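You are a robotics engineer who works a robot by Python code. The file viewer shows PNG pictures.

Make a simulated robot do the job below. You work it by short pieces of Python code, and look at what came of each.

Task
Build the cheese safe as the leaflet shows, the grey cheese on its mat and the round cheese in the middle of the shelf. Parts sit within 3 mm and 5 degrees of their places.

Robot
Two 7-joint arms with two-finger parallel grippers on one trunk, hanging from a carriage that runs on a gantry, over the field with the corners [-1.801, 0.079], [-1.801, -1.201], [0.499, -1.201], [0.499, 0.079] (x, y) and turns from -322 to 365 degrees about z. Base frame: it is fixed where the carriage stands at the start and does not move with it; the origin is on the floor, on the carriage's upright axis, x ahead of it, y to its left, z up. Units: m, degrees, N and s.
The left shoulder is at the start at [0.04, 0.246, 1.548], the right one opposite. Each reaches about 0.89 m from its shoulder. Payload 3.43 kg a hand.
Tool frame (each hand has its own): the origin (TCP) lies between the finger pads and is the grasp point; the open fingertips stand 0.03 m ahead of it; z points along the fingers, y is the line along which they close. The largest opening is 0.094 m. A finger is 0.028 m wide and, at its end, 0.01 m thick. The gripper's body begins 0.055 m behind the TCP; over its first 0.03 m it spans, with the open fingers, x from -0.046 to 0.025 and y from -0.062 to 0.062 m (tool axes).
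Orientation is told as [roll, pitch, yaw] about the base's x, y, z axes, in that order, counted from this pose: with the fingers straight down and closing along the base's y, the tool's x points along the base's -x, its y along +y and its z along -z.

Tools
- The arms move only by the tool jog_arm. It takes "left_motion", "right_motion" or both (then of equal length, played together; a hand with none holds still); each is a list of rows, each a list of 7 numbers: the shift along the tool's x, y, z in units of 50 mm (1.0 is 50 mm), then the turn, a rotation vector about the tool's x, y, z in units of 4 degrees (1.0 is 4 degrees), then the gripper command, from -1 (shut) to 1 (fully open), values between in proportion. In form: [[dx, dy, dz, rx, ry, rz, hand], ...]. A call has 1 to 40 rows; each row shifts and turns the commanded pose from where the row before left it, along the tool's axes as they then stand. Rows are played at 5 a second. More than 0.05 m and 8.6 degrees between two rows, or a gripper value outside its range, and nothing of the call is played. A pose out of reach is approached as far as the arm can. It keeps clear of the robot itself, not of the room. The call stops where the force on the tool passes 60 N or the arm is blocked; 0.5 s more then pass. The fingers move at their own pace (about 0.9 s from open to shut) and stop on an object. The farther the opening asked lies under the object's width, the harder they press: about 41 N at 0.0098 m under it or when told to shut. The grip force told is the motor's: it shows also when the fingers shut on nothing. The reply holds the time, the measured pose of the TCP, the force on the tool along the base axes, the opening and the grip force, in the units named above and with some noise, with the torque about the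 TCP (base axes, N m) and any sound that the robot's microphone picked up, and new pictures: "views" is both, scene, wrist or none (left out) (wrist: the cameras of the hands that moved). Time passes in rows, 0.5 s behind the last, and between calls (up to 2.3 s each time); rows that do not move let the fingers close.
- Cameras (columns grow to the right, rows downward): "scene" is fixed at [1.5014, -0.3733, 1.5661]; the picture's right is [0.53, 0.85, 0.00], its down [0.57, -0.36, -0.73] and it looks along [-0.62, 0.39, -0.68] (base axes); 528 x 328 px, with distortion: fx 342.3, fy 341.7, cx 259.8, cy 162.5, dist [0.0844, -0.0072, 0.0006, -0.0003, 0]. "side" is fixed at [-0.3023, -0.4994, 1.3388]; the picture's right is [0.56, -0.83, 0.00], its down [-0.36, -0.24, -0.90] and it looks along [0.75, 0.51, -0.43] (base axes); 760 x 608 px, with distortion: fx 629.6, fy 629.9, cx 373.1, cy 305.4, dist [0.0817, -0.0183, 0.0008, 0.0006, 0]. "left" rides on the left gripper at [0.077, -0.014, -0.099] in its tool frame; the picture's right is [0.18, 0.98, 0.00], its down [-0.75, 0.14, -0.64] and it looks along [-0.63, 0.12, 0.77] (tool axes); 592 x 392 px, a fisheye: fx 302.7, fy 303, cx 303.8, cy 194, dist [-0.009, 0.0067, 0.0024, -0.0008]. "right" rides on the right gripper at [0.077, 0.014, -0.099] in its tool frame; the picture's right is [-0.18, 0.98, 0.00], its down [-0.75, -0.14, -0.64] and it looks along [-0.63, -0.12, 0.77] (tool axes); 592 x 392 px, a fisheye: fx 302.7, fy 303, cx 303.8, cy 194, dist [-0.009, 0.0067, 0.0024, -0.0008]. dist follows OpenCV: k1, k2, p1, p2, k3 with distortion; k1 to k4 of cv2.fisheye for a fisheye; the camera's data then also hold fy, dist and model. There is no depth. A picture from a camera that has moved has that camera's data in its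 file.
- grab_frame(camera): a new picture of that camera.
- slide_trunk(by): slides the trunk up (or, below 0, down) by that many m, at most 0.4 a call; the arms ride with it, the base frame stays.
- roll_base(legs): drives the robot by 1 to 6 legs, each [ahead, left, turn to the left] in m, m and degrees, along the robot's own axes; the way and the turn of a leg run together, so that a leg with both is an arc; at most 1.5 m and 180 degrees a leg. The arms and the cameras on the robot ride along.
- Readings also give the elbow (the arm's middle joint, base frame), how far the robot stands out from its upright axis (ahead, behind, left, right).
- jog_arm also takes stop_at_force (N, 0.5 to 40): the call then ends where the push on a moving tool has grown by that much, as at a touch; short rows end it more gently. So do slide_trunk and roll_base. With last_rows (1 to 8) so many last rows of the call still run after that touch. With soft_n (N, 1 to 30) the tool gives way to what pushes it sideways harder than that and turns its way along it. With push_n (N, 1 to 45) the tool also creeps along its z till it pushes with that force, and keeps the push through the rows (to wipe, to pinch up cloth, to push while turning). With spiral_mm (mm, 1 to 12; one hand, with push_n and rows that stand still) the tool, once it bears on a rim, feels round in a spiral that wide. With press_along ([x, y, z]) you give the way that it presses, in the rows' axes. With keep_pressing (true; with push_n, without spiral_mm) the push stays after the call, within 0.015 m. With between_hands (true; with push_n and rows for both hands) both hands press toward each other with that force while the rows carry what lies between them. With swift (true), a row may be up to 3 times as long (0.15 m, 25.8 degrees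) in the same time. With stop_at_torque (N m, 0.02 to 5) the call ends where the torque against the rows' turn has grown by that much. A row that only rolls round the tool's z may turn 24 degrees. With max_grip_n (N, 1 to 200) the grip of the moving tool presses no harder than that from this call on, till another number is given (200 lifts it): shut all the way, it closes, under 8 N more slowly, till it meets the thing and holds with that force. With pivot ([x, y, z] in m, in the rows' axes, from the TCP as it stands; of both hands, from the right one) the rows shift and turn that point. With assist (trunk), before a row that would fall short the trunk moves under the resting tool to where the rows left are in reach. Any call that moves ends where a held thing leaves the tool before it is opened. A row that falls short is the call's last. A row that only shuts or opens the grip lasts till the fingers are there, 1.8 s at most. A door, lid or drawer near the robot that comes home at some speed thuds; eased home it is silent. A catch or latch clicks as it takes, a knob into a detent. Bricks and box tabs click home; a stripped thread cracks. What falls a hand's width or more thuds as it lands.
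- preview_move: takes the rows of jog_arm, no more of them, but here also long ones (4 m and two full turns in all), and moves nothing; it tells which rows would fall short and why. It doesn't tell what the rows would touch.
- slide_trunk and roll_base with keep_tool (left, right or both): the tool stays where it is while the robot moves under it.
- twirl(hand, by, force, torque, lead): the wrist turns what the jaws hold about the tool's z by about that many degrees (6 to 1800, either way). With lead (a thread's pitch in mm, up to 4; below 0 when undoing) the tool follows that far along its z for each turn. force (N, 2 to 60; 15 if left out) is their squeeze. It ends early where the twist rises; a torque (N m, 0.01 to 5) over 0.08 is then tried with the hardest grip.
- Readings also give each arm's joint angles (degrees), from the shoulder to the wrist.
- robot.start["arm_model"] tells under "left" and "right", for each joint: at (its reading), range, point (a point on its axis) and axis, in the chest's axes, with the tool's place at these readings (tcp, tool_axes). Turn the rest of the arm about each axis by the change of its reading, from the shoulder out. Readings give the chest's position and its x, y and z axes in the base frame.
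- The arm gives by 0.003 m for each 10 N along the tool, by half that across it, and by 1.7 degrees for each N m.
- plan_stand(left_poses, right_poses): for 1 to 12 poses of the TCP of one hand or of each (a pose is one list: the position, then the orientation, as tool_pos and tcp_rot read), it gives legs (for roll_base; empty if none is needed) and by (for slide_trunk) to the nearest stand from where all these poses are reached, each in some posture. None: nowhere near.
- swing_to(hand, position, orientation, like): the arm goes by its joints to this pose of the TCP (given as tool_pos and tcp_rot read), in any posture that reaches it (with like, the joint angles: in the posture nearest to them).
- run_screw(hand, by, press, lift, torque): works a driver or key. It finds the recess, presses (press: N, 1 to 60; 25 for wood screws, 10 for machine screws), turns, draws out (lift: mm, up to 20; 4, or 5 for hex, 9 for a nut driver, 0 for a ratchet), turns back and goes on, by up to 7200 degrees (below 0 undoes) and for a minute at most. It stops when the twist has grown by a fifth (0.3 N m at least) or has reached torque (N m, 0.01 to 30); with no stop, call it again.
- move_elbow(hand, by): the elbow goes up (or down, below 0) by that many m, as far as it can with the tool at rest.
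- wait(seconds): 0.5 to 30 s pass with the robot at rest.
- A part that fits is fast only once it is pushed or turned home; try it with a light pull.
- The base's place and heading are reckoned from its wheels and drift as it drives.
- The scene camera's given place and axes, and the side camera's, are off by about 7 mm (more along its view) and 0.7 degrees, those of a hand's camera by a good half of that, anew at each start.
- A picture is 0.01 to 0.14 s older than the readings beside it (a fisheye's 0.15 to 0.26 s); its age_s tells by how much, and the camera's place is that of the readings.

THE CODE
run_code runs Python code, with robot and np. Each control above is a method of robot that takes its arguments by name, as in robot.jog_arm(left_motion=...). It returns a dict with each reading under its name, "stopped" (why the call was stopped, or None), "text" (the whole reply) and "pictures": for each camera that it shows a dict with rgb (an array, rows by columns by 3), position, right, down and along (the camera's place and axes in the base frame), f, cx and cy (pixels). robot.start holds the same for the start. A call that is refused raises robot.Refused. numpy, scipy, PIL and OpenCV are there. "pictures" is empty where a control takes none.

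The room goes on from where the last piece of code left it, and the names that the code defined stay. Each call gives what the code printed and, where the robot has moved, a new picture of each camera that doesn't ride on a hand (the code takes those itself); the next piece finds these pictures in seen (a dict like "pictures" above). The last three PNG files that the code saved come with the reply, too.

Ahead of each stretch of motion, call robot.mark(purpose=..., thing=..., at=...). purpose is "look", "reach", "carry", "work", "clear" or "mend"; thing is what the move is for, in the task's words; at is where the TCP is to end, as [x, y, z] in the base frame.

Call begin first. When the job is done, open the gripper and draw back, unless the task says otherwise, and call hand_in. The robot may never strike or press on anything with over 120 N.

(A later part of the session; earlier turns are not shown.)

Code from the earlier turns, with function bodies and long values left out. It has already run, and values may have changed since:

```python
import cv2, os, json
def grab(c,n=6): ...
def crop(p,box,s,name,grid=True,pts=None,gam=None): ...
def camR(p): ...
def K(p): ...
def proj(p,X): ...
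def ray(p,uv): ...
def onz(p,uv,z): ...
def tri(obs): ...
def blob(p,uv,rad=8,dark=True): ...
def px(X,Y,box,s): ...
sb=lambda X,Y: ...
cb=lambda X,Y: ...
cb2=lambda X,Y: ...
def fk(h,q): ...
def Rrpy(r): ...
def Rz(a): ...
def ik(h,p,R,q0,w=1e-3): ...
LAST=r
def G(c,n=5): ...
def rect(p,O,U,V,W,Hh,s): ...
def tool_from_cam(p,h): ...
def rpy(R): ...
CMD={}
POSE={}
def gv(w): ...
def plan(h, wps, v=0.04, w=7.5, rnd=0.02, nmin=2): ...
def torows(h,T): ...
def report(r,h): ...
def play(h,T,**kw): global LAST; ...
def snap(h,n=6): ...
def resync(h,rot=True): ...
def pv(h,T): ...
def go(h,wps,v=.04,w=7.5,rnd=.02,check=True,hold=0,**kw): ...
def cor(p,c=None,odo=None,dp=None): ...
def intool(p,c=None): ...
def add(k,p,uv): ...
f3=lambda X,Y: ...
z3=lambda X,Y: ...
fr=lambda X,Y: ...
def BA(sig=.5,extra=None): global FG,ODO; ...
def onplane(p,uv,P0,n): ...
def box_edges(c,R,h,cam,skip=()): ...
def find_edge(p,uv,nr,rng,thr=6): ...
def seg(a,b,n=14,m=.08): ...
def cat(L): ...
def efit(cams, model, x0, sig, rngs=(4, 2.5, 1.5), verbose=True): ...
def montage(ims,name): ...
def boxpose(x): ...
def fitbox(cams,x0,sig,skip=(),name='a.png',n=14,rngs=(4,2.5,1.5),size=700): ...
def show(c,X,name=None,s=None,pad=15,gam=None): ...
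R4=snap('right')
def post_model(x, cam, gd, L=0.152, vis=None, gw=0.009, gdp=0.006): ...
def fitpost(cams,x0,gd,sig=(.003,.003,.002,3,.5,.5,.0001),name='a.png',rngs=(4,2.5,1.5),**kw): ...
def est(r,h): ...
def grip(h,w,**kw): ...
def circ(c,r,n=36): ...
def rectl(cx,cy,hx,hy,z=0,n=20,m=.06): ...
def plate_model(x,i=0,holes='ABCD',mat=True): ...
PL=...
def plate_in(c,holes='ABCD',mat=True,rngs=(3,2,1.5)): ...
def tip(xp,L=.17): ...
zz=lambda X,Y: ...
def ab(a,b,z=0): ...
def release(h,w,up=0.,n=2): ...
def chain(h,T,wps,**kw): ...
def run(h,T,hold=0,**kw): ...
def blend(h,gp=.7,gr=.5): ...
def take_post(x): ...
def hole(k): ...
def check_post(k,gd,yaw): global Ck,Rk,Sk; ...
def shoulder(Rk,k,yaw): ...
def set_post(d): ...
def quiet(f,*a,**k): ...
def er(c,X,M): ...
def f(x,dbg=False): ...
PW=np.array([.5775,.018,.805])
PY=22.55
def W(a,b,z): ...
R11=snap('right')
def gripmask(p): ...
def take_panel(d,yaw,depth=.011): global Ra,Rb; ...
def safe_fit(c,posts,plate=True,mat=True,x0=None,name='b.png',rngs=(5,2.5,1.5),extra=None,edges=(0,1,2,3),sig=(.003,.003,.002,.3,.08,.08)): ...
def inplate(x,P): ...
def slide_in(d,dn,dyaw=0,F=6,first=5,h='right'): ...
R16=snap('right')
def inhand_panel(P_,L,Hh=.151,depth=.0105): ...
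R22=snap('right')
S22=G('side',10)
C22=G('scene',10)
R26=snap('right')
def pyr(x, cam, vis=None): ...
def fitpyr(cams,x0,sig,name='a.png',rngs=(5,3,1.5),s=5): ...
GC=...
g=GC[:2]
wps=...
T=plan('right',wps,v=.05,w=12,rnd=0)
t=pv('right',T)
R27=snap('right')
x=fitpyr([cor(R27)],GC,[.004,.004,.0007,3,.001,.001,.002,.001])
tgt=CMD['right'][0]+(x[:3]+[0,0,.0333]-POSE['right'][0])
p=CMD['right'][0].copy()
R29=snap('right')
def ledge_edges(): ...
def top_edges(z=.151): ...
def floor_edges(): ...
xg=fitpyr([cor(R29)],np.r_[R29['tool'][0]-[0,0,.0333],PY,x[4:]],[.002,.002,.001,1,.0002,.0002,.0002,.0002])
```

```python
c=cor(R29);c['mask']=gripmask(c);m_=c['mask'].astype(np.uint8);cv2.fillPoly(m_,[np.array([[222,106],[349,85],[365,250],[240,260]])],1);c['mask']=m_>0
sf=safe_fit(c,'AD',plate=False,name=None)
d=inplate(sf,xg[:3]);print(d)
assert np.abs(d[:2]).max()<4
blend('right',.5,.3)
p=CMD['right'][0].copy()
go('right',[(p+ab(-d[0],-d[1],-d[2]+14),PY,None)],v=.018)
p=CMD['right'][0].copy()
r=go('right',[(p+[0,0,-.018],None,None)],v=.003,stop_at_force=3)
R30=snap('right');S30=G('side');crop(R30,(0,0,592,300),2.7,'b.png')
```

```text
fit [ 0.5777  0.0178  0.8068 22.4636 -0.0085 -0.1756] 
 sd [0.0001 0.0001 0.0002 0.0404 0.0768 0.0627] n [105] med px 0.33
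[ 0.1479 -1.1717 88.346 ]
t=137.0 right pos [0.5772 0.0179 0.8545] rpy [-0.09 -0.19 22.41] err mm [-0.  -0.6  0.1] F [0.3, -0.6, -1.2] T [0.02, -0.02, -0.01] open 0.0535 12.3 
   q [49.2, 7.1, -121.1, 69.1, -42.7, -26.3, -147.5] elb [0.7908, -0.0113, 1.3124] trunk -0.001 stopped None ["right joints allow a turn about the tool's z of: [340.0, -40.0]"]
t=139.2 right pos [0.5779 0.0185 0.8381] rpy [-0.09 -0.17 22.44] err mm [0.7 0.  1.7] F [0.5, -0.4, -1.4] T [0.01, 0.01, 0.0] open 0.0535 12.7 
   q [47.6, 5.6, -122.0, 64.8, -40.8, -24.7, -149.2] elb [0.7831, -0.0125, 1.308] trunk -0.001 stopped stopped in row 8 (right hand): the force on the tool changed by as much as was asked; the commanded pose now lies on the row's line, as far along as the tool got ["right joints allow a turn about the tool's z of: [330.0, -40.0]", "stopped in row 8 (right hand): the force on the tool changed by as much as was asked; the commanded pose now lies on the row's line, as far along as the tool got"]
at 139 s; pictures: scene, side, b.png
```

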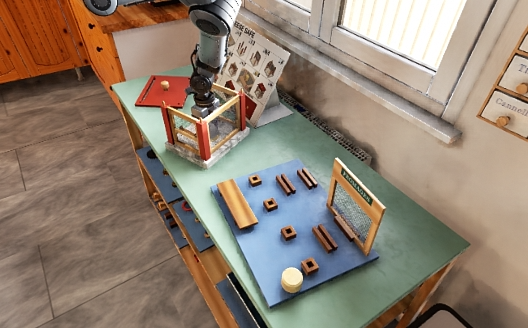

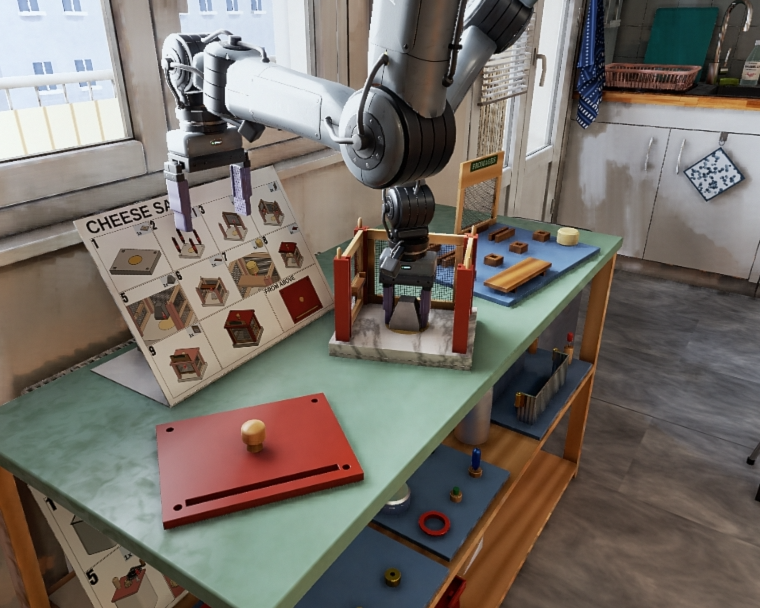

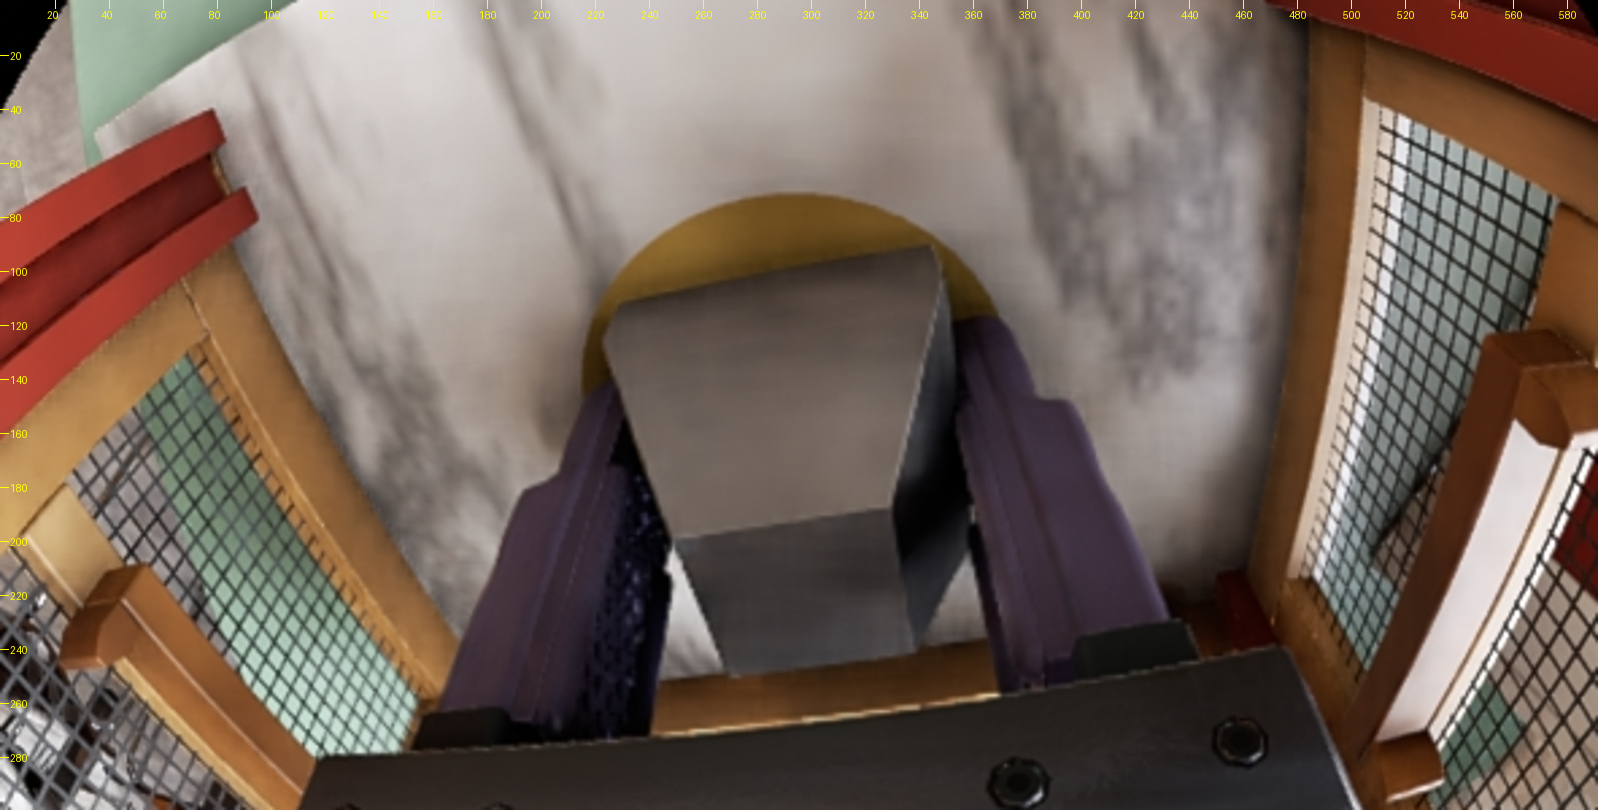

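```python
c=cor(R30);c['mask']=gripmask(c);m_=c['mask'].astype(np.uint8);cv2.fillPoly(m_,[np.array([[226,109],[346,88],[365,250],[240,260]])],1);m_[145:]=1;c['mask']=m_>0
xg=quiet(fitpyr,[cor(R30)],np.r_[R30['tool'][0]-[0,0,.0324],PY,xg[4:]],[.002,.002,.0005,1,.0002,.0002,.0002,.0002],name=None)
mc=efit([c],lambda x,i:circ([x[0],x[1],xg[2]],x[2],72),[*PW[:2],.04],[.003,.003,.001]);print('cheese-mat',(xg[:2]-mc[:2])*1000,xg[2:4])
sf2=sf.copy();c29=cor(R29);Rp=Rz(PY)
for nm,uv,b_ in(('L ledge front top',[(1207,167),(1203,420)],.0842),('L stop tops',[(1232,158),(1210,453)],.0842),('L ledge back',[(1263,170),(1240,418)],.0962),('L stop back',[(1283,155),(1254,447)],.0962),('R ledge back',[(353,343),(457,537)],-.0962),('R stop back',[(324,340),(452,570)],-.0962),('R ledge front',[(385,318),(490,533)],-.0842)):
    print(nm,inplate(sf,onplane(c29,[f3(*u) for u in uv],sf[:3]+Rp[:,1]*b_,Rp[:,1])).round(1).tolist())
SHF=fitbox([cor(R16),cor(R22),cor(R11)],[.912,-.0605,.811,-8,0,0,.188,.054,.008],[.003,.003,.002,1,.1,.1,.003,.002,.002],(),name='a.png',rngs=(5,2.5,1.5))
```

```text
fit [0.578  0.0171 0.0404] 
 sd [0.0002 0.0001 0.0002] n [30] med px 0.1
cheese-mat [-0.1333  1.2703] [ 0.8056 22.1342]
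L ledge front top [[-29.4, 84.1, 69.8], [27.8, 84.1, 74.4]]
L stop tops [[-34.6, 84.0, 80.9], [33.0, 84.1, 80.0]]
L ledge back [[-28.7, 96.1, 71.3], [31.9, 96.2, 70.1]]
L stop back [[-34.3, 96.0, 79.2], [34.0, 96.1, 78.9]]
R ledge back [[-28.2, -96.3, 71.8], [28.8, -96.3, 72.1]]
R stop back [[-33.9, -96.4, 80.4], [32.0, -96.3, 80.9]]
R ledge front [[-31.9, -84.3, 73.4], [27.0, -84.3, 75.3]]
fit [ 0.9097 -0.0614  0.8106 -7.9877 -0.0086 -0.0284  0.1887  0.0567  0.0001] 
 sd [0.0004 0.0003 0.0005 0.1151 0.0991 0.0986 0.0004 0.0002 0.0002] n [78, 120, 83] med px 0.29
at 139 s; pictures: a.png
```

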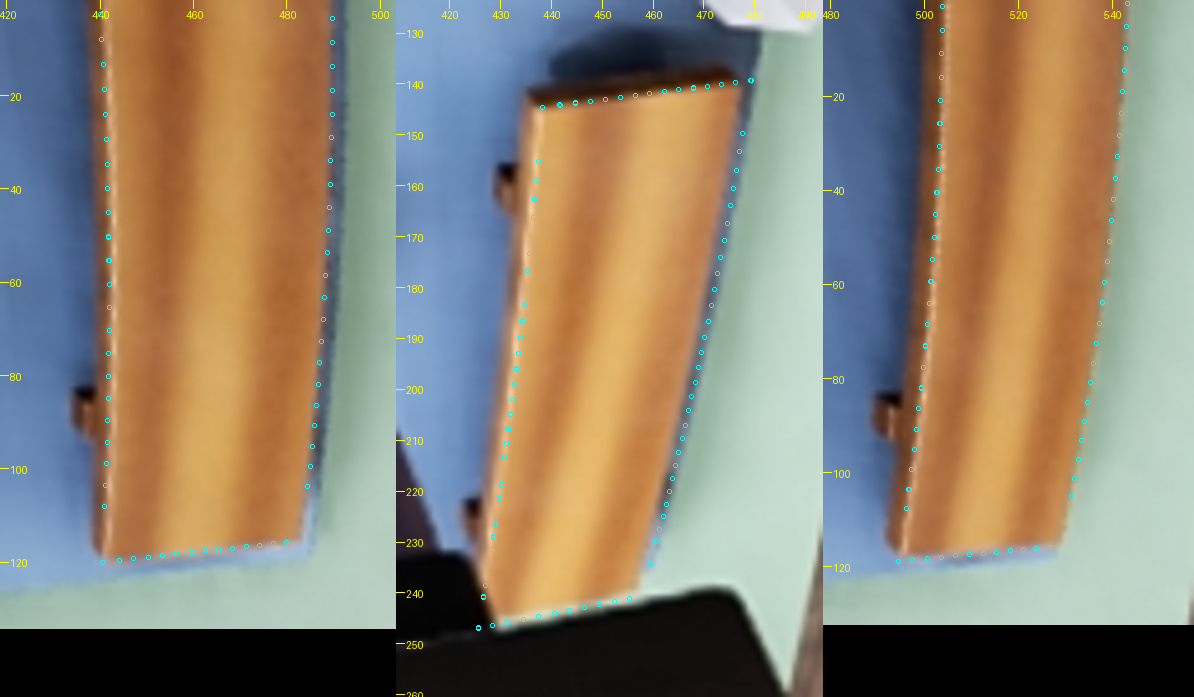

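```python
blend('right',1,.4)
p=CMD['right'][0].copy();g=SHF[:2].copy()
wps=[(np.r_[p[:2],1.025],None,None),([.75,-.02,1.025],365,None),(np.r_[g,.92],352,None),(np.r_[g,.828],None,None),(np.r_[g,.88],None,None),([.8,-.03,1.025],330,None),(W(0,0,1.025),PY-90,None),(W(0,0,.904),None,None),(W(0,0,1.025),None,None)]
T=plan('right',wps,v=.05,w=12,rnd=0);t=pv('right',T);print(len(T),t)
assert t.startswith('every')
robot.mark(purpose='clear',thing='grey cheese',at=[float(p[0]),float(p[1]),1.025])
run('right',release('right',.074,0,1))
robot.mark(purpose='reach',thing='shelf',at=[float(g[0]),float(g[1]),.828])
go('right',[(np.r_[p[:2],1.028],None,None),([.75,-.02,1.025],365,None),(np.r_[g-[.01,0],.925],352,.076),(np.r_[g,.90],352,.076)],v=.045,rnd=.012,hold=2)
R31=snap('right');S31=G('side',10);C31=G('scene',10);crop(R31,(0,0,592,300),2.7,'b.png')
x=fitbox([cor(R31)],[*SHF[:4],0,0,.1885,.055,.008],[.003,.003,.001,1,.05,.05,.0002,.002,.0001],(lambda a:a[2]<=0,),name='a.png',rngs=(5,2.5,1.5));print('shelf-tool',POSE['right'][1].T@(x[:3]-POSE['right'][0])*1000)
y=fitbox([cor(S31),cor(C31)],[*SHF[:4],0,0,.1885,.055,.008],[.003,.003,.002,1,.05,.05,.003,.002,.001],(),name=None,rngs=(2.5,1.5))
```

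```text
30 every row is in reach
t=140.0 right pos [0.5779 0.0185 0.8381] rpy [-0.09 -0.17 22.44] err mm [-0.  0. -0.] F [0.6, -0.8, 0.4] T [0.0, -0.02, 0.02] open 0.0738 0.0 
   q [47.6, 5.6, -122.0, 64.8, -40.8, -24.7, -149.2] elb [0.7806, -0.0132, 1.307] trunk -0.001 stopped None ["right joints allow a turn about the tool's z of: [330.0, -40.0]"]
t=143.5 right pos [ 0.9089 -0.0614  0.9012] rpy [ 0.15 -0.28 -7.93] err mm [-0.8 -0.   1.2] F [-0.2, 0.0, -0.3] T [0.02, -0.01, 0.0] open 0.0766 0.1 
   q [51.3, 59.0, -120.5, 93.0, -25.5, -21.8, -152.9] elb [1.0341, -0.1466, 1.4146] trunk -0.001 stopped None ["right joints allow a turn about the tool's z of: [360.0, -30.0]"]
fit [ 0.9112 -0.0602  0.8108 -7.9995  0.0023 -0.0016  0.1885  0.0561  0.008 ] 
 sd [0.0009 0.0002 0.001  0.0736 0.0498 0.0498 0.0002 0.0003 0.0001] n [77] med px 0.11
shelf-tool [-1.6618  1.3038 90.3765]
fit [ 0.913  -0.0608  0.8081 -7.6771 -0.0006  0.0002  0.1875  0.0546  0.0085] 
 sd [0.0005 0.0003 0.0003 0.2382 0.0499 0.0488 0.001  0.0005 0.0004] n [80, 64] med px 0.27
at 144 s; pictures: scene, side, b.png, a.png
```

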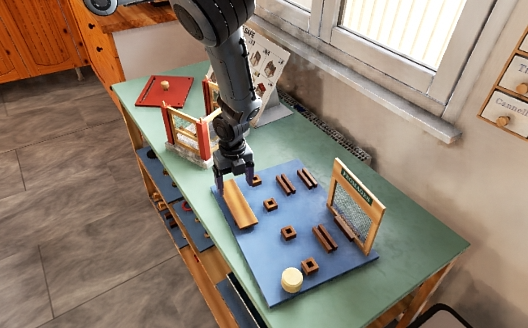

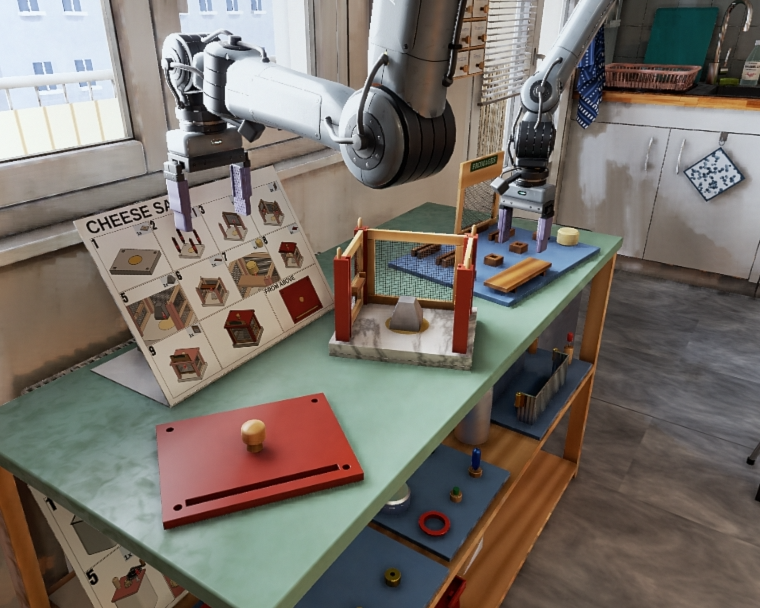

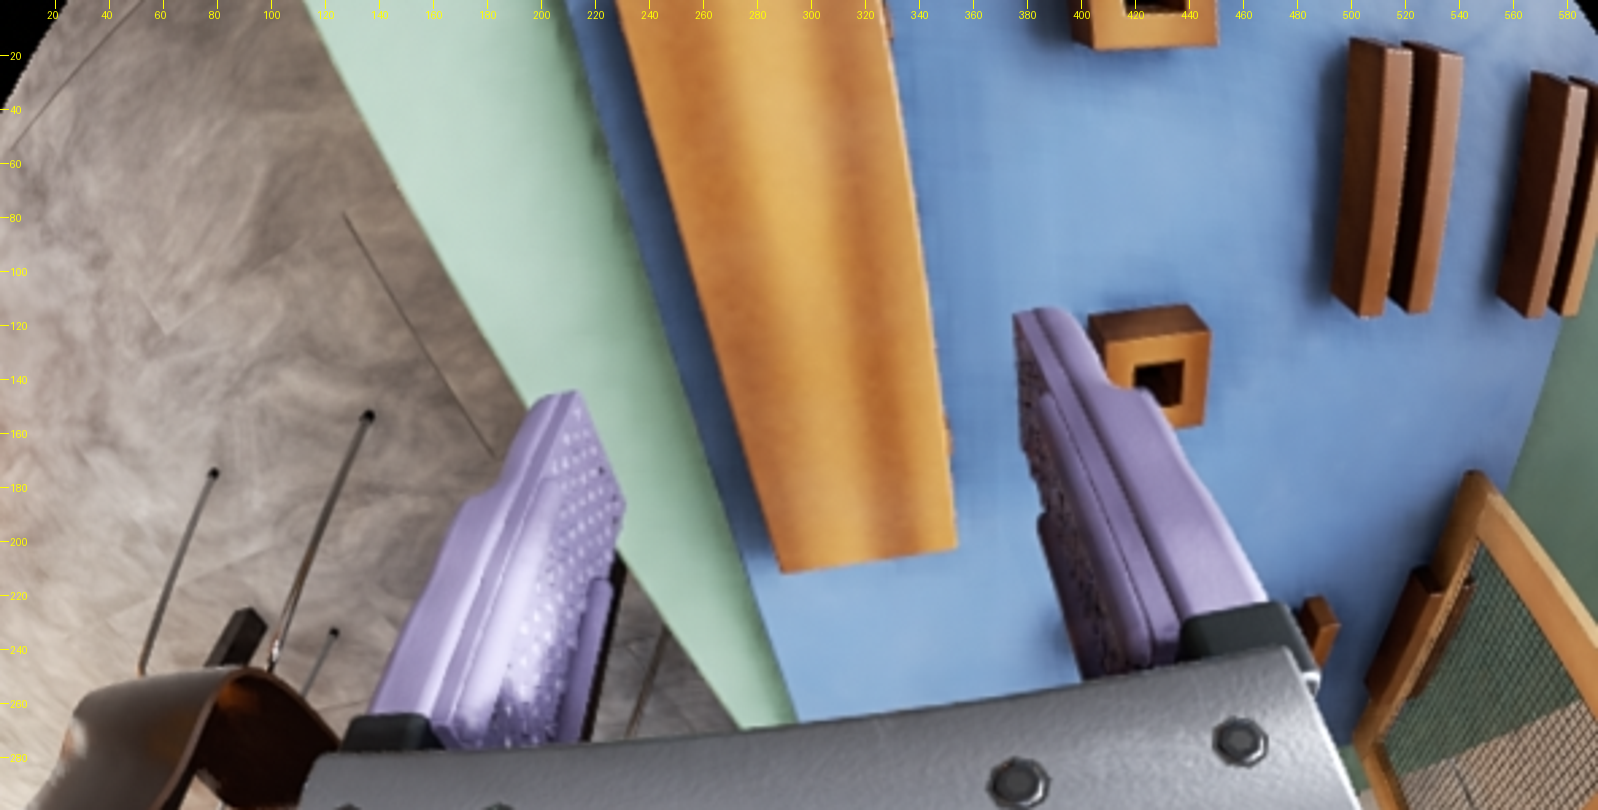

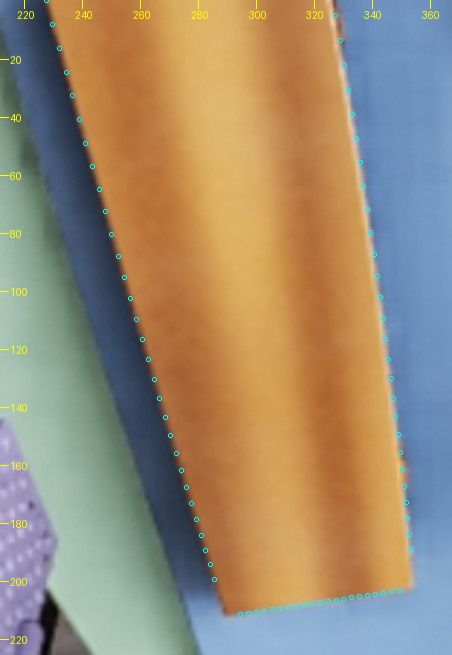

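```python
blend('right')
tgt=CMD['right'][0]+(x[:3]+[0,0,.017]-POSE['right'][0])
go('right',[(tgt,352,.072)],v=.02,hold=1)
grip('right',0,max_grip_n=200)
R32=snap('right')
assert .052<LAST['right_opening']<.059
robot.mark(purpose='carry',thing='shelf',at=[*map(float,W(0,0,.903))])
blend('right',.5,.3)
p=CMD['right'][0].copy()
go('right',[(np.r_[p[:2],.89],None,None),([.83,-.04,1.028],335,None),(W(0,0,1.028),PY-90,None),(W(0,0,.995),PY-90,None)],v=.035,rnd=.012,hold=2)
R33=snap('right');S33=G('side',10);C33=G('scene',10)
crop(R33,(0,0,592,300),2.7,'b.png')
t=POSE['right'][0]
y=fitbox([cor(S33),cor(C33)],[*(t+[.0015,-.0005,-.0185]),PY+90,0,0,.188,.056,.008],[.002,.002,.002,.5,.3,.3,.002,.0005,.0005],(),name='a.png',rngs=(2.5,1.5));print('fixed',inplate(PL,y[:3]))
```

```text
t=145.2 right pos [ 0.912  -0.0581  0.8275] rpy [ 0.23 -0.31 -7.94] err mm [0.6 2.1 0. ] F [0.2, -0.1, -0.7] T [0.01, 0.0, -0.01] open 0.0737 0.1 
   q [43.2, 48.4, -120.2, 75.1, -19.1, -15.3, -153.6] elb [0.9952, -0.1273, 1.3592] trunk -0.001 stopped None ["right joints allow a turn about the tool's z of: [360.0, -30.0]"]
t=146.5 right pos [ 0.9123 -0.0584  0.8275] rpy [-0.12 -0.19 -7.94] err mm [0.9 1.7 0. ] F [-0.4, 0.5, 3.2] T [-0.08, -0.16, 0.02] open 0.0551 40.7 
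   q [43.3, 48.3, -120.2, 74.9, -19.5, -14.8, -153.5] elb [0.9952, -0.1273, 1.3592] trunk -0.001 stopped None ["right joints allow a turn about the tool's z of: [360.0, -30.0]"]
t=150.4 right pos [0.5778 0.0185 0.9951] rpy [  0.03   0.27 -67.38] err mm [0.3 0.5 0.1] F [-0.3, 0.9, -0.5] T [0.0, 0.01, 0.04] open 0.0551 40.6 
   q [56.6, 17.6, -106.6, 97.5, -66.4, -35.1, -42.8] elb [0.8507, 0.0074, 1.3584] trunk -0.001 stopped None ["right joints allow a turn about the tool's z of: [230.0, -150.0]"]
fit [  0.5797   0.0191   0.9762 112.6355   0.4945  -0.05     0.1878   0.0562   0.009 ] 
 sd [0.0005 0.0004 0.0002 0.3562 0.1893 0.2178 0.0008 0.0004 0.0003] n [83, 44] med px 0.24
fixed [  1.2558   1.3059 172.9478]
at 150 s; pictures: scene, side, b.png, a.png
```

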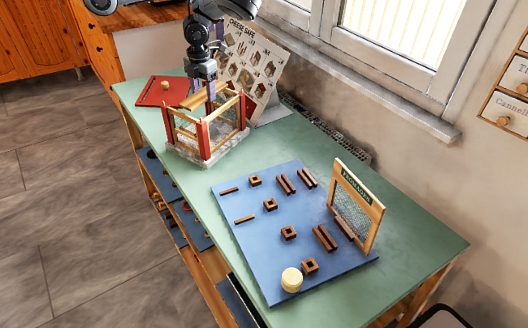

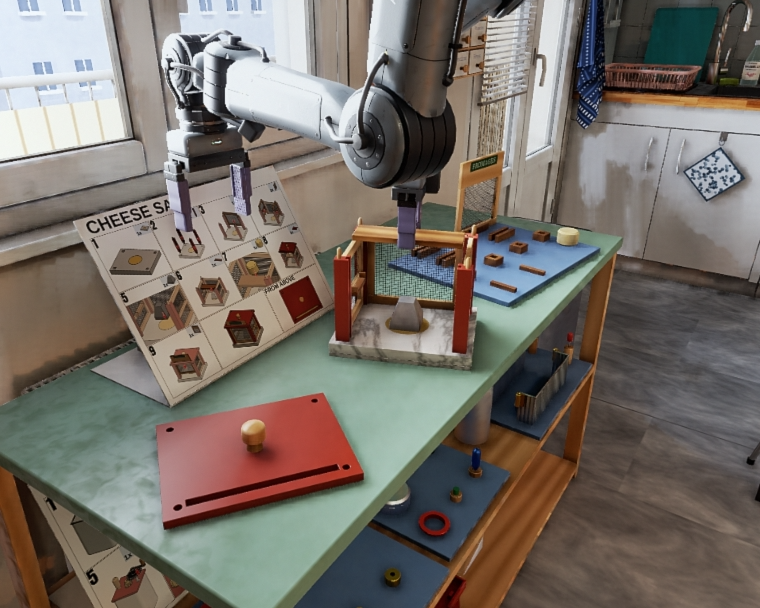

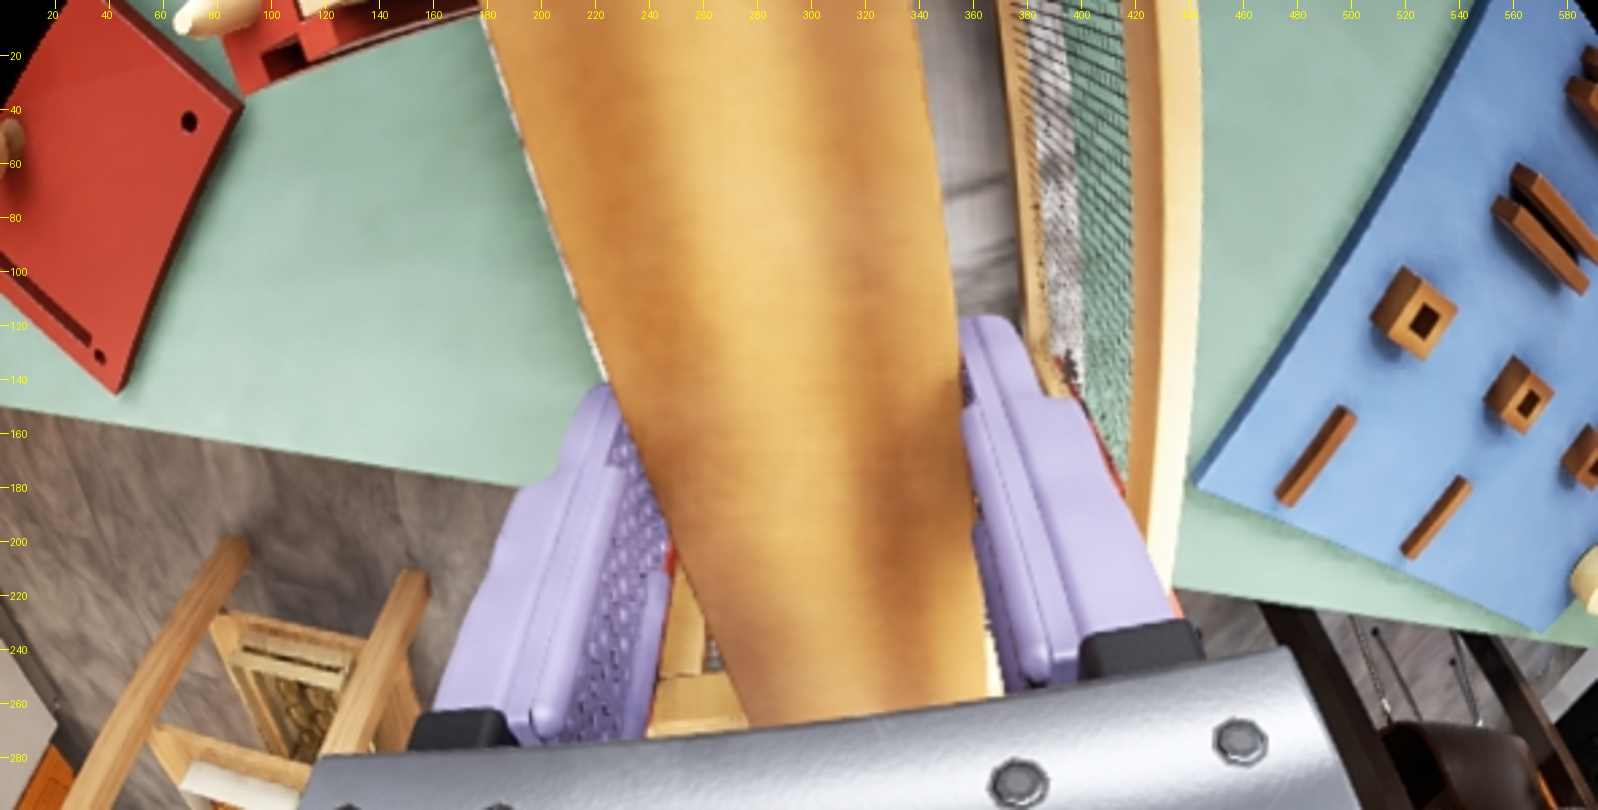

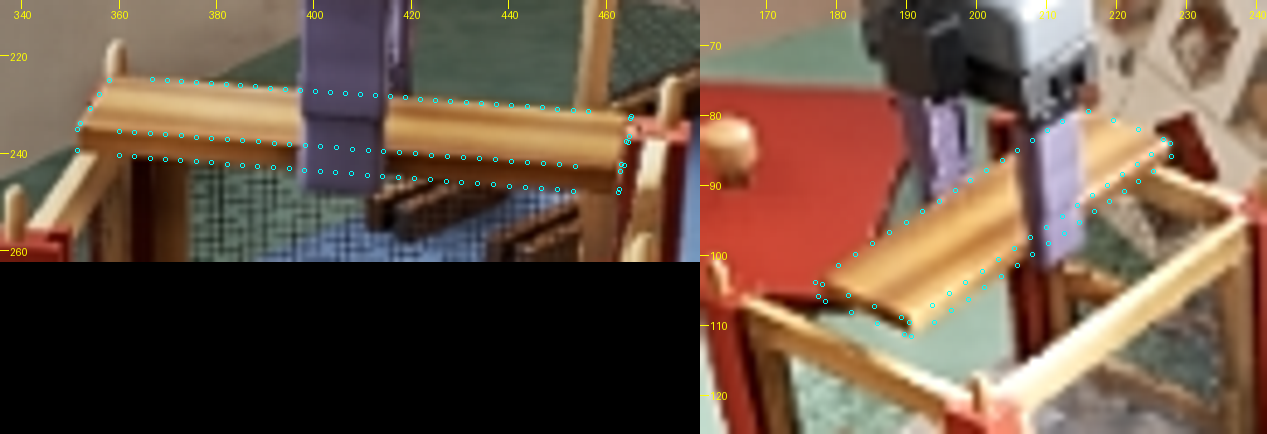

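```python
c=cor(R33);m_=gripmask(c).astype(np.uint8);cv2.fillPoly(m_,[np.array([[175,0],[340,0],[372,265],[275,272]])],1);c['mask']=m_>0
sf=safe_fit(c,'A',plate=False,mat=False,extra=top_edges()[:2]+floor_edges()[:1],x0=np.r_[PW[:2],.8063,PY,0,0],sig=(.002,.002,.001,.2,.08,.08))
t,R=R33['tool'];dh=inplate(sf,t+R@[0,0,.017]);print('hand',dh)
df=inplate(PL,y[:3]);assert np.abs(dh-df)[:2].max()<2.5
d=[(dh[0]*2+df[0])/3+.3,(dh[1]+2*df[1])/3];print(d)
blend('right',.5,.3)
r=slide_in(d,172.5-80,F=4)
R34=snap('right');S34=G('side',10);C34=G('scene',10);crop(R34,(0,0,592,300),2.7,'c.png');crop(S34,(320,210,490,380),6,'a.png')
```

```text
fit [ 0.5803  0.0178  0.8078 22.3952  0.1429 -1.6653] 
 sd [0.0002 0.0004 0.0003 0.1018 0.1214 0.111 ] n [81] med px 0.28
hand [  2.6958   0.1573 170.293 ]
[np.float64(2.515837697255217), np.float64(0.9230514475040389)]
t=155.6 right pos [0.575  0.0149 0.9044] rpy [ -0.     0.28 -67.38] err mm [-0.7 -1.5  5.9] F [0.0, -0.6, -0.3] T [0.02, -0.03, 0.0] open 0.0551 41.2 
   q [49.6, 13.4, -111.8, 81.1, -51.4, -34.0, -56.5] elb [0.8244, -0.0142, 1.3238] trunk -0.001 stopped stopped in row 19 (right hand): the force on the tool changed by as much as was asked; the commanded pose now lies on the row's line, as far along as the tool got ["right joints allow a turn about the tool's z of: [360.0, -140.0]", "stopped in row 19 (right hand): the force on the tool changed by as much as was asked; the commanded pose now lies on the row's line, as far along as the tool got"]
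down 90.6840258113858 of 92.5
at 156 s; pictures: scene, side, b.png, c.png, a.png
```

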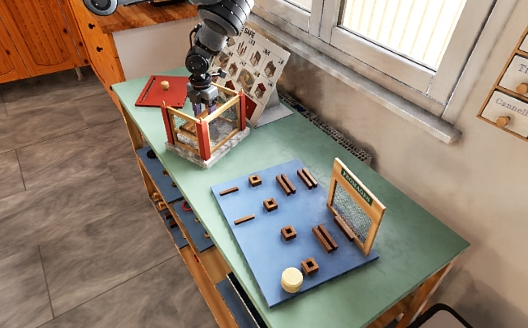

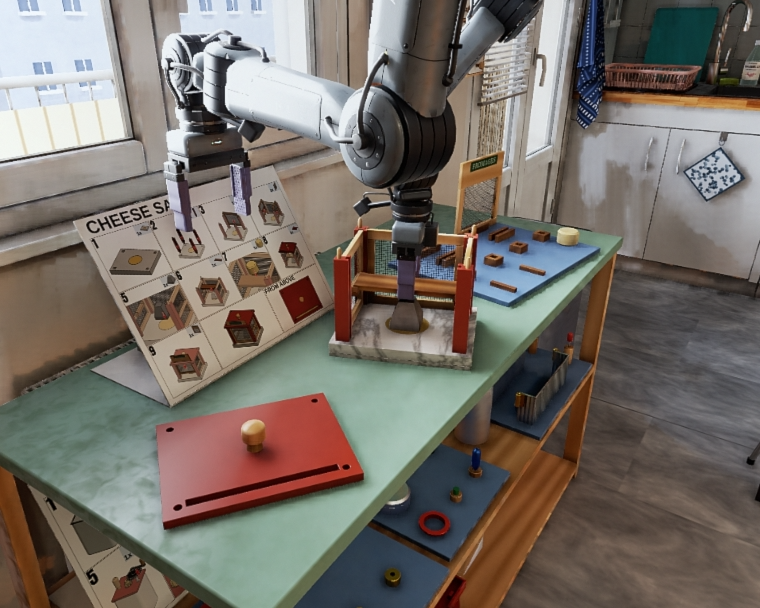

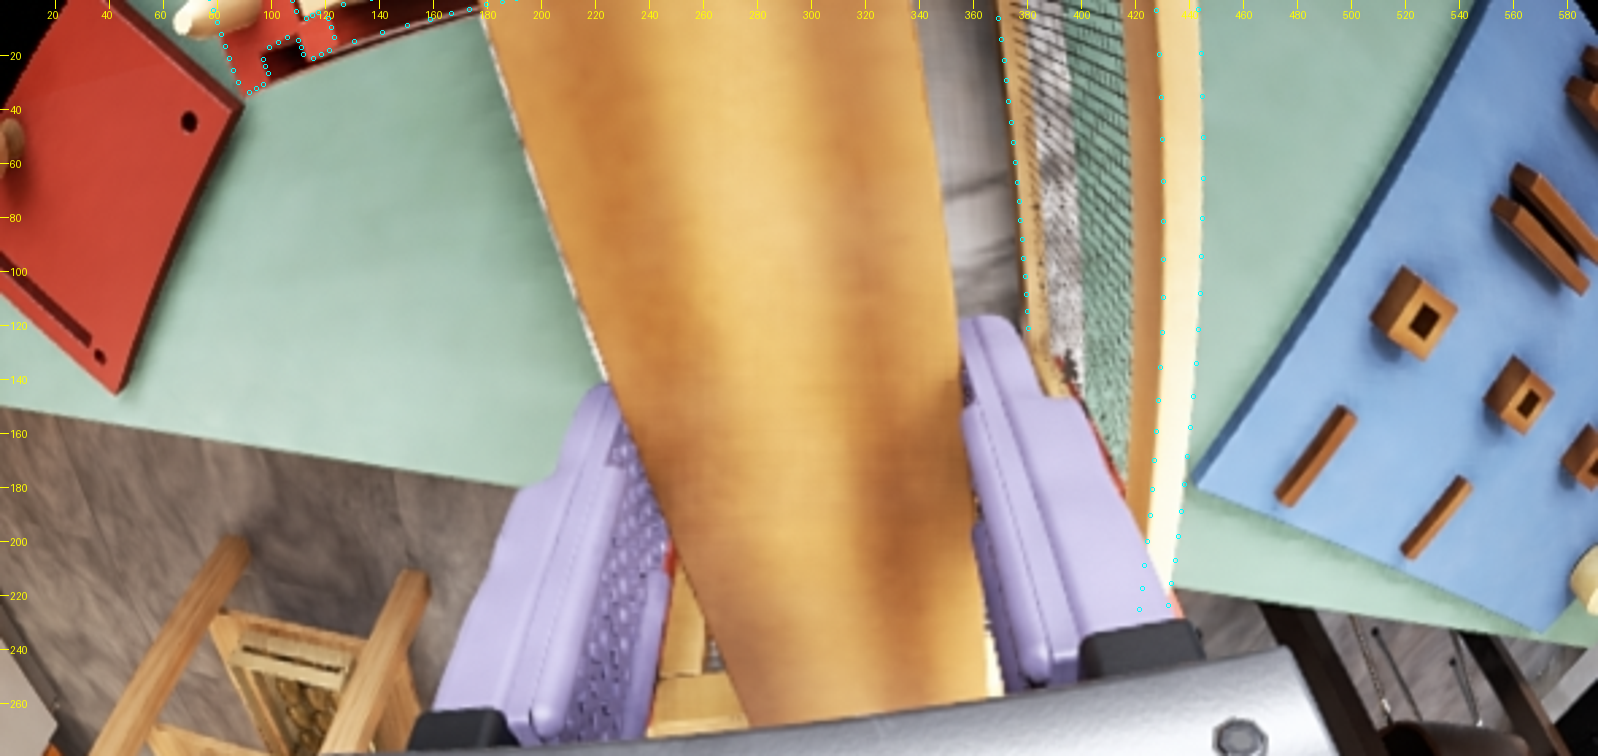

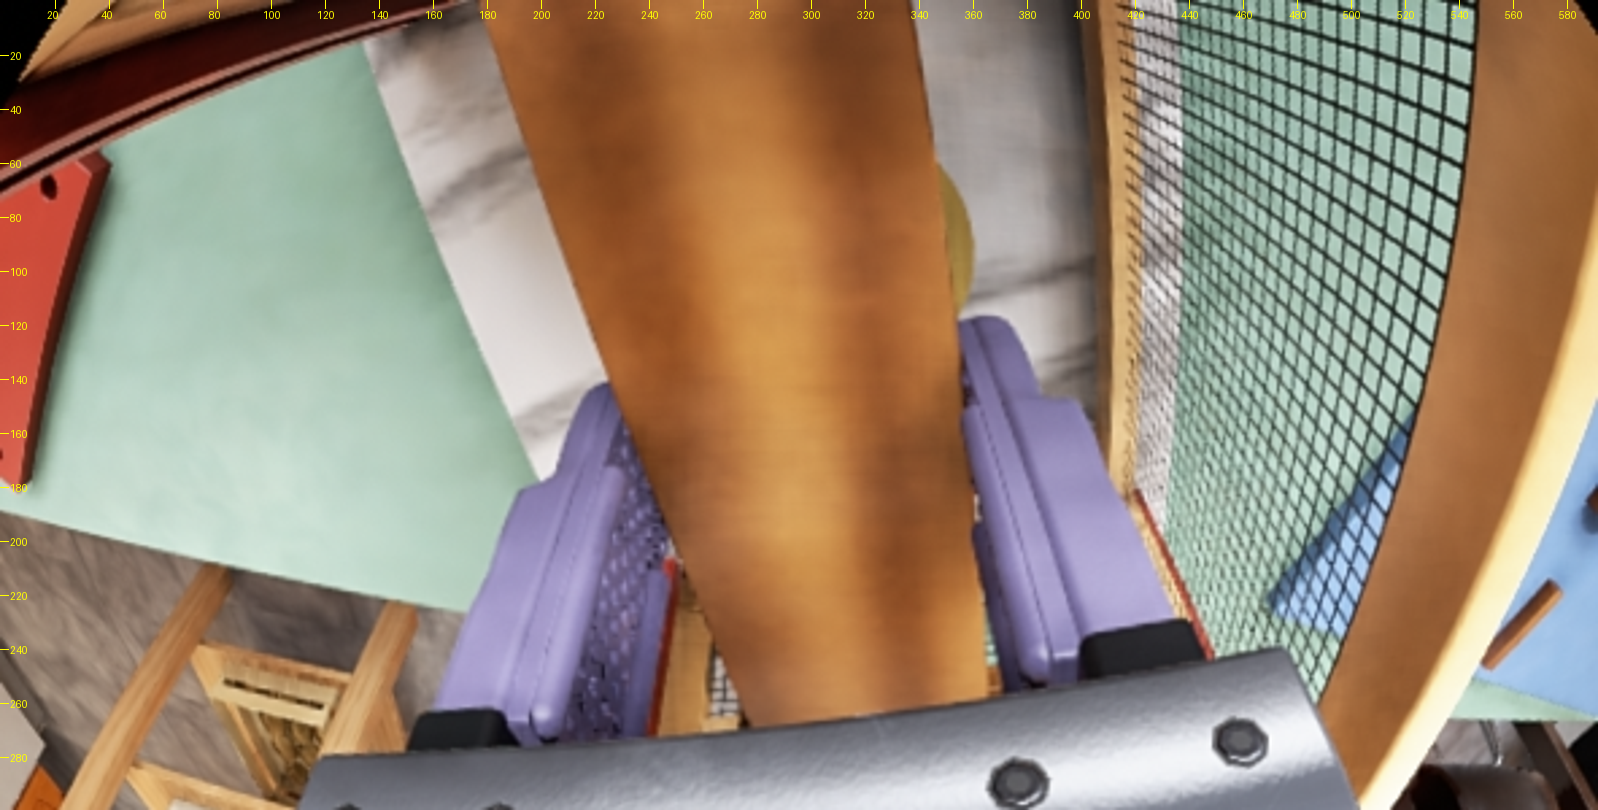

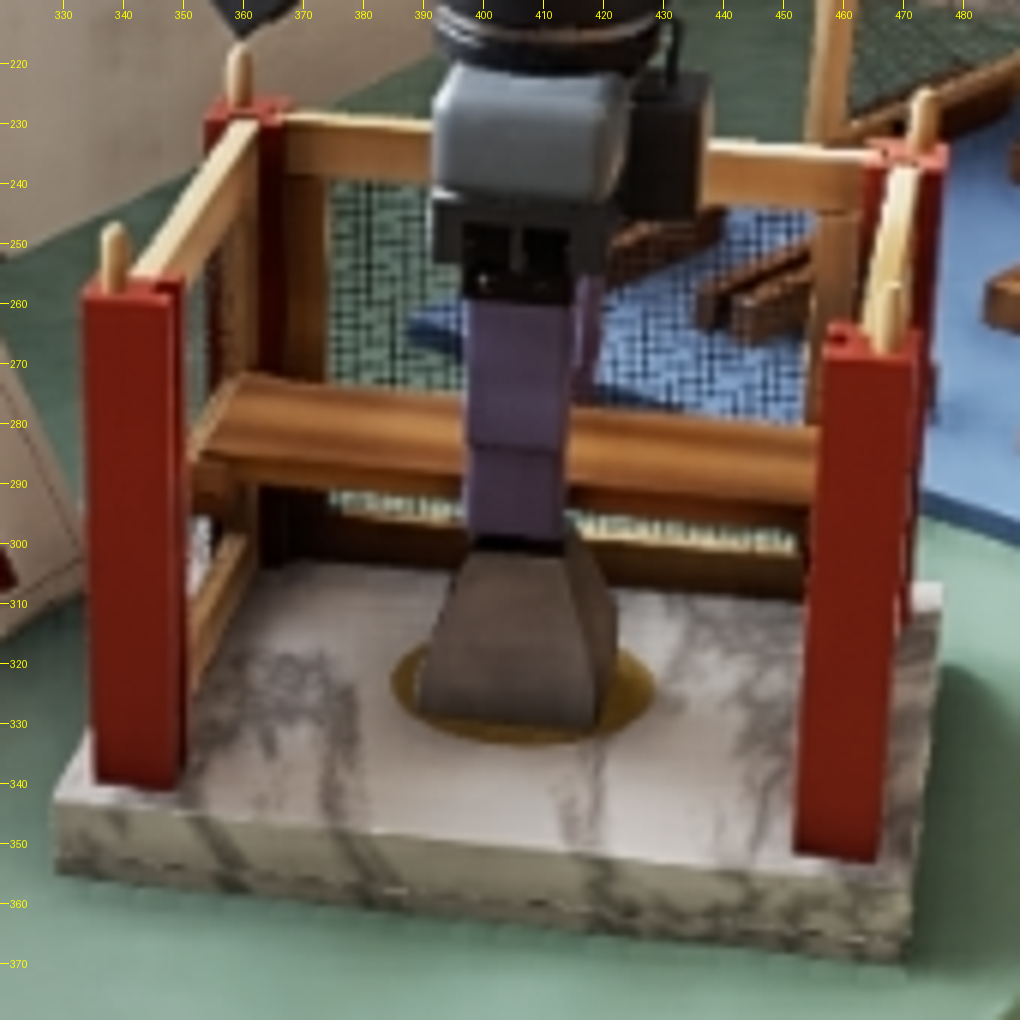

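```python
c=cor(R34);t,R=R34['tool']
def fit_a(c,a,z,b0,b1):
    m=lambda x,i:seg(W(x[0],b0,z),W(x[0],b1,z),20)
    return (quiet(efit,[c],m,[a],[.005],rngs=(5,2,1.2))[0]-a)*1000
for zp in(.805,.807):
    print(zp,'plate front',fit_a(c,-.0973,zp,-.05,.05),'back top inner',fit_a(c,.0712,zp+.150,-.06,0),'outer',fit_a(c,.0788,zp+.150,-.07,-.02))
print('tool',inplate(np.r_[PW,PY],t+R@[0,0,.017]))
y=fitbox([cor(S34),cor(C34)],[*(t+[.0015,-.0005,-.0185]),PY+90,0,0,.188,.056,.008],[.002,.002,.002,.3,.2,.2,.0002,.0002,.0002],(),name='a.png',rngs=(2,1.2));print('fixed',inplate(PL,y[:3]))
```

```text
numpy/_core/fromnumeric.py:3860: RuntimeWarning: Mean of empty slice.
  return _methods._mean(a, axis=axis, dtype=dtype,
numpy/_core/_methods.py:144: RuntimeWarning: invalid value encountered in scalar divide
  ret = ret.dtype.type(ret / rcount)
0.805 plate front -0.7040079068534738 back top inner 0.9153881150336524 outer 0.0
0.807 plate front 0.41025320989100666 back top inner -1.835157282950084 outer 0.0
tool [-3.5263 -1.761  82.3911]
fit [  0.5761   0.0142   0.8863 112.417    0.1575   0.0112   0.188    0.056    0.0084] 
 sd [0.0005 0.0006 0.0003 0.2521 0.1579 0.1751 0.0002 0.0002 0.0003] n [72, 53] med px 0.35
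fixed [-3.9527 -1.8865 82.9957]
at 156 s; pictures: a.png
```

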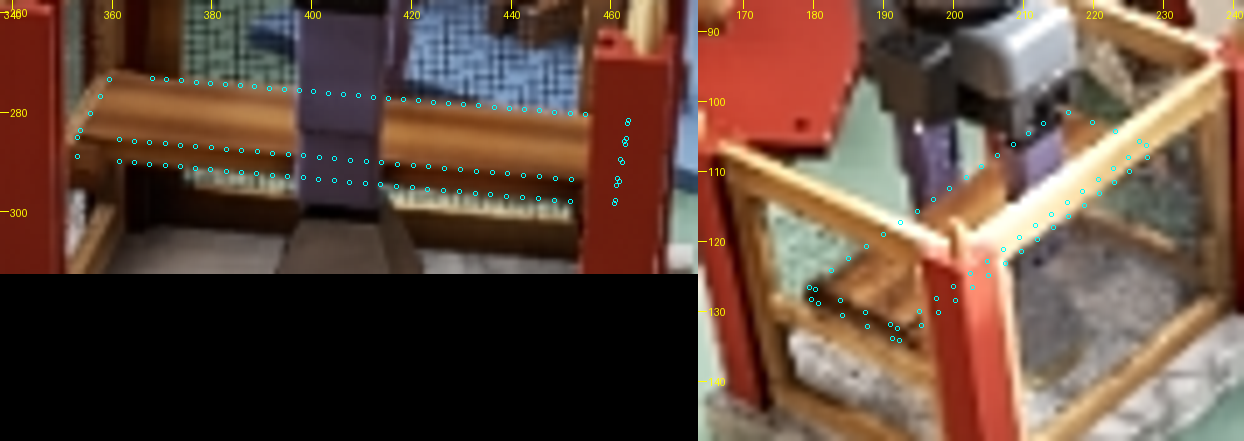

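```python
robot.mark(purpose='mend',thing='shelf',at=[*map(float,W(0,0,.901))])
blend('right',1,.5)
p=CMD['right'][0].copy()
r=go('right',[(p+ab(3.3,1.5,0),None,None),(p+ab(3.3,1.5,-9),None,None)],v=.0025,rnd=0,stop_at_force=4)
R35=snap('right');S35=G('side',10);C35=G('scene',10);t,R=R35['tool'];print('tool',inplate(np.r_[PW,PY],t+R@[0,0,.017]))
y=fitbox([cor(S35),cor(C35)],[*(t+[.0015,-.0005,-.0185]),PY+90,0,0,.188,.056,.008],[.002,.002,.002,.3,.2,.2,.0002,.0002,.0002],(),name=None,rngs=(2,1.2));print('fixed',inplate(PL,y[:3]))
montage([crop(S_,(340,255,400,310),10,'/tmp/t.bmp',gam=.6) for S_ in (S34,S35)],'a.png')
```

```text
t=157.1 right pos [0.5782 0.0183 0.9043] rpy [ -0.11  -0.11 -67.41] err mm [0.8 0.7 8.9] F [0.5, -0.7, -0.4] T [-0.02, 0.02, -0.03] open 0.0551 40.7 
   q [49.8, 13.5, -111.6, 80.5, -51.6, -33.2, -56.9] elb [0.8242, -0.0125, 1.3226] trunk -0.001 stopped stopped in row 5 (right hand): the force on the tool changed by as much as was asked; the commanded pose now lies on the row's line, as far along as the tool got ["right joints allow a turn about the tool's z of: [360.0, -140.0]", "stopped in row 5 (right hand): the force on the tool changed by as much as was asked; the commanded pose now lies on the row's line, as far along as the tool got"]
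tool [ 0.7318  0.0135 82.2971]
fit [  0.5775   0.0188   0.8866 112.6146   0.0465  -0.1401   0.188    0.0561   0.0083] 
 sd [0.0005 0.0007 0.0003 0.2493 0.1466 0.1792 0.0002 0.0002 0.0002] n [73, 53] med px 0.25
fixed [-0.9051  1.8384 83.309 ]
at 157 s; pictures: scene, side, a.png
```

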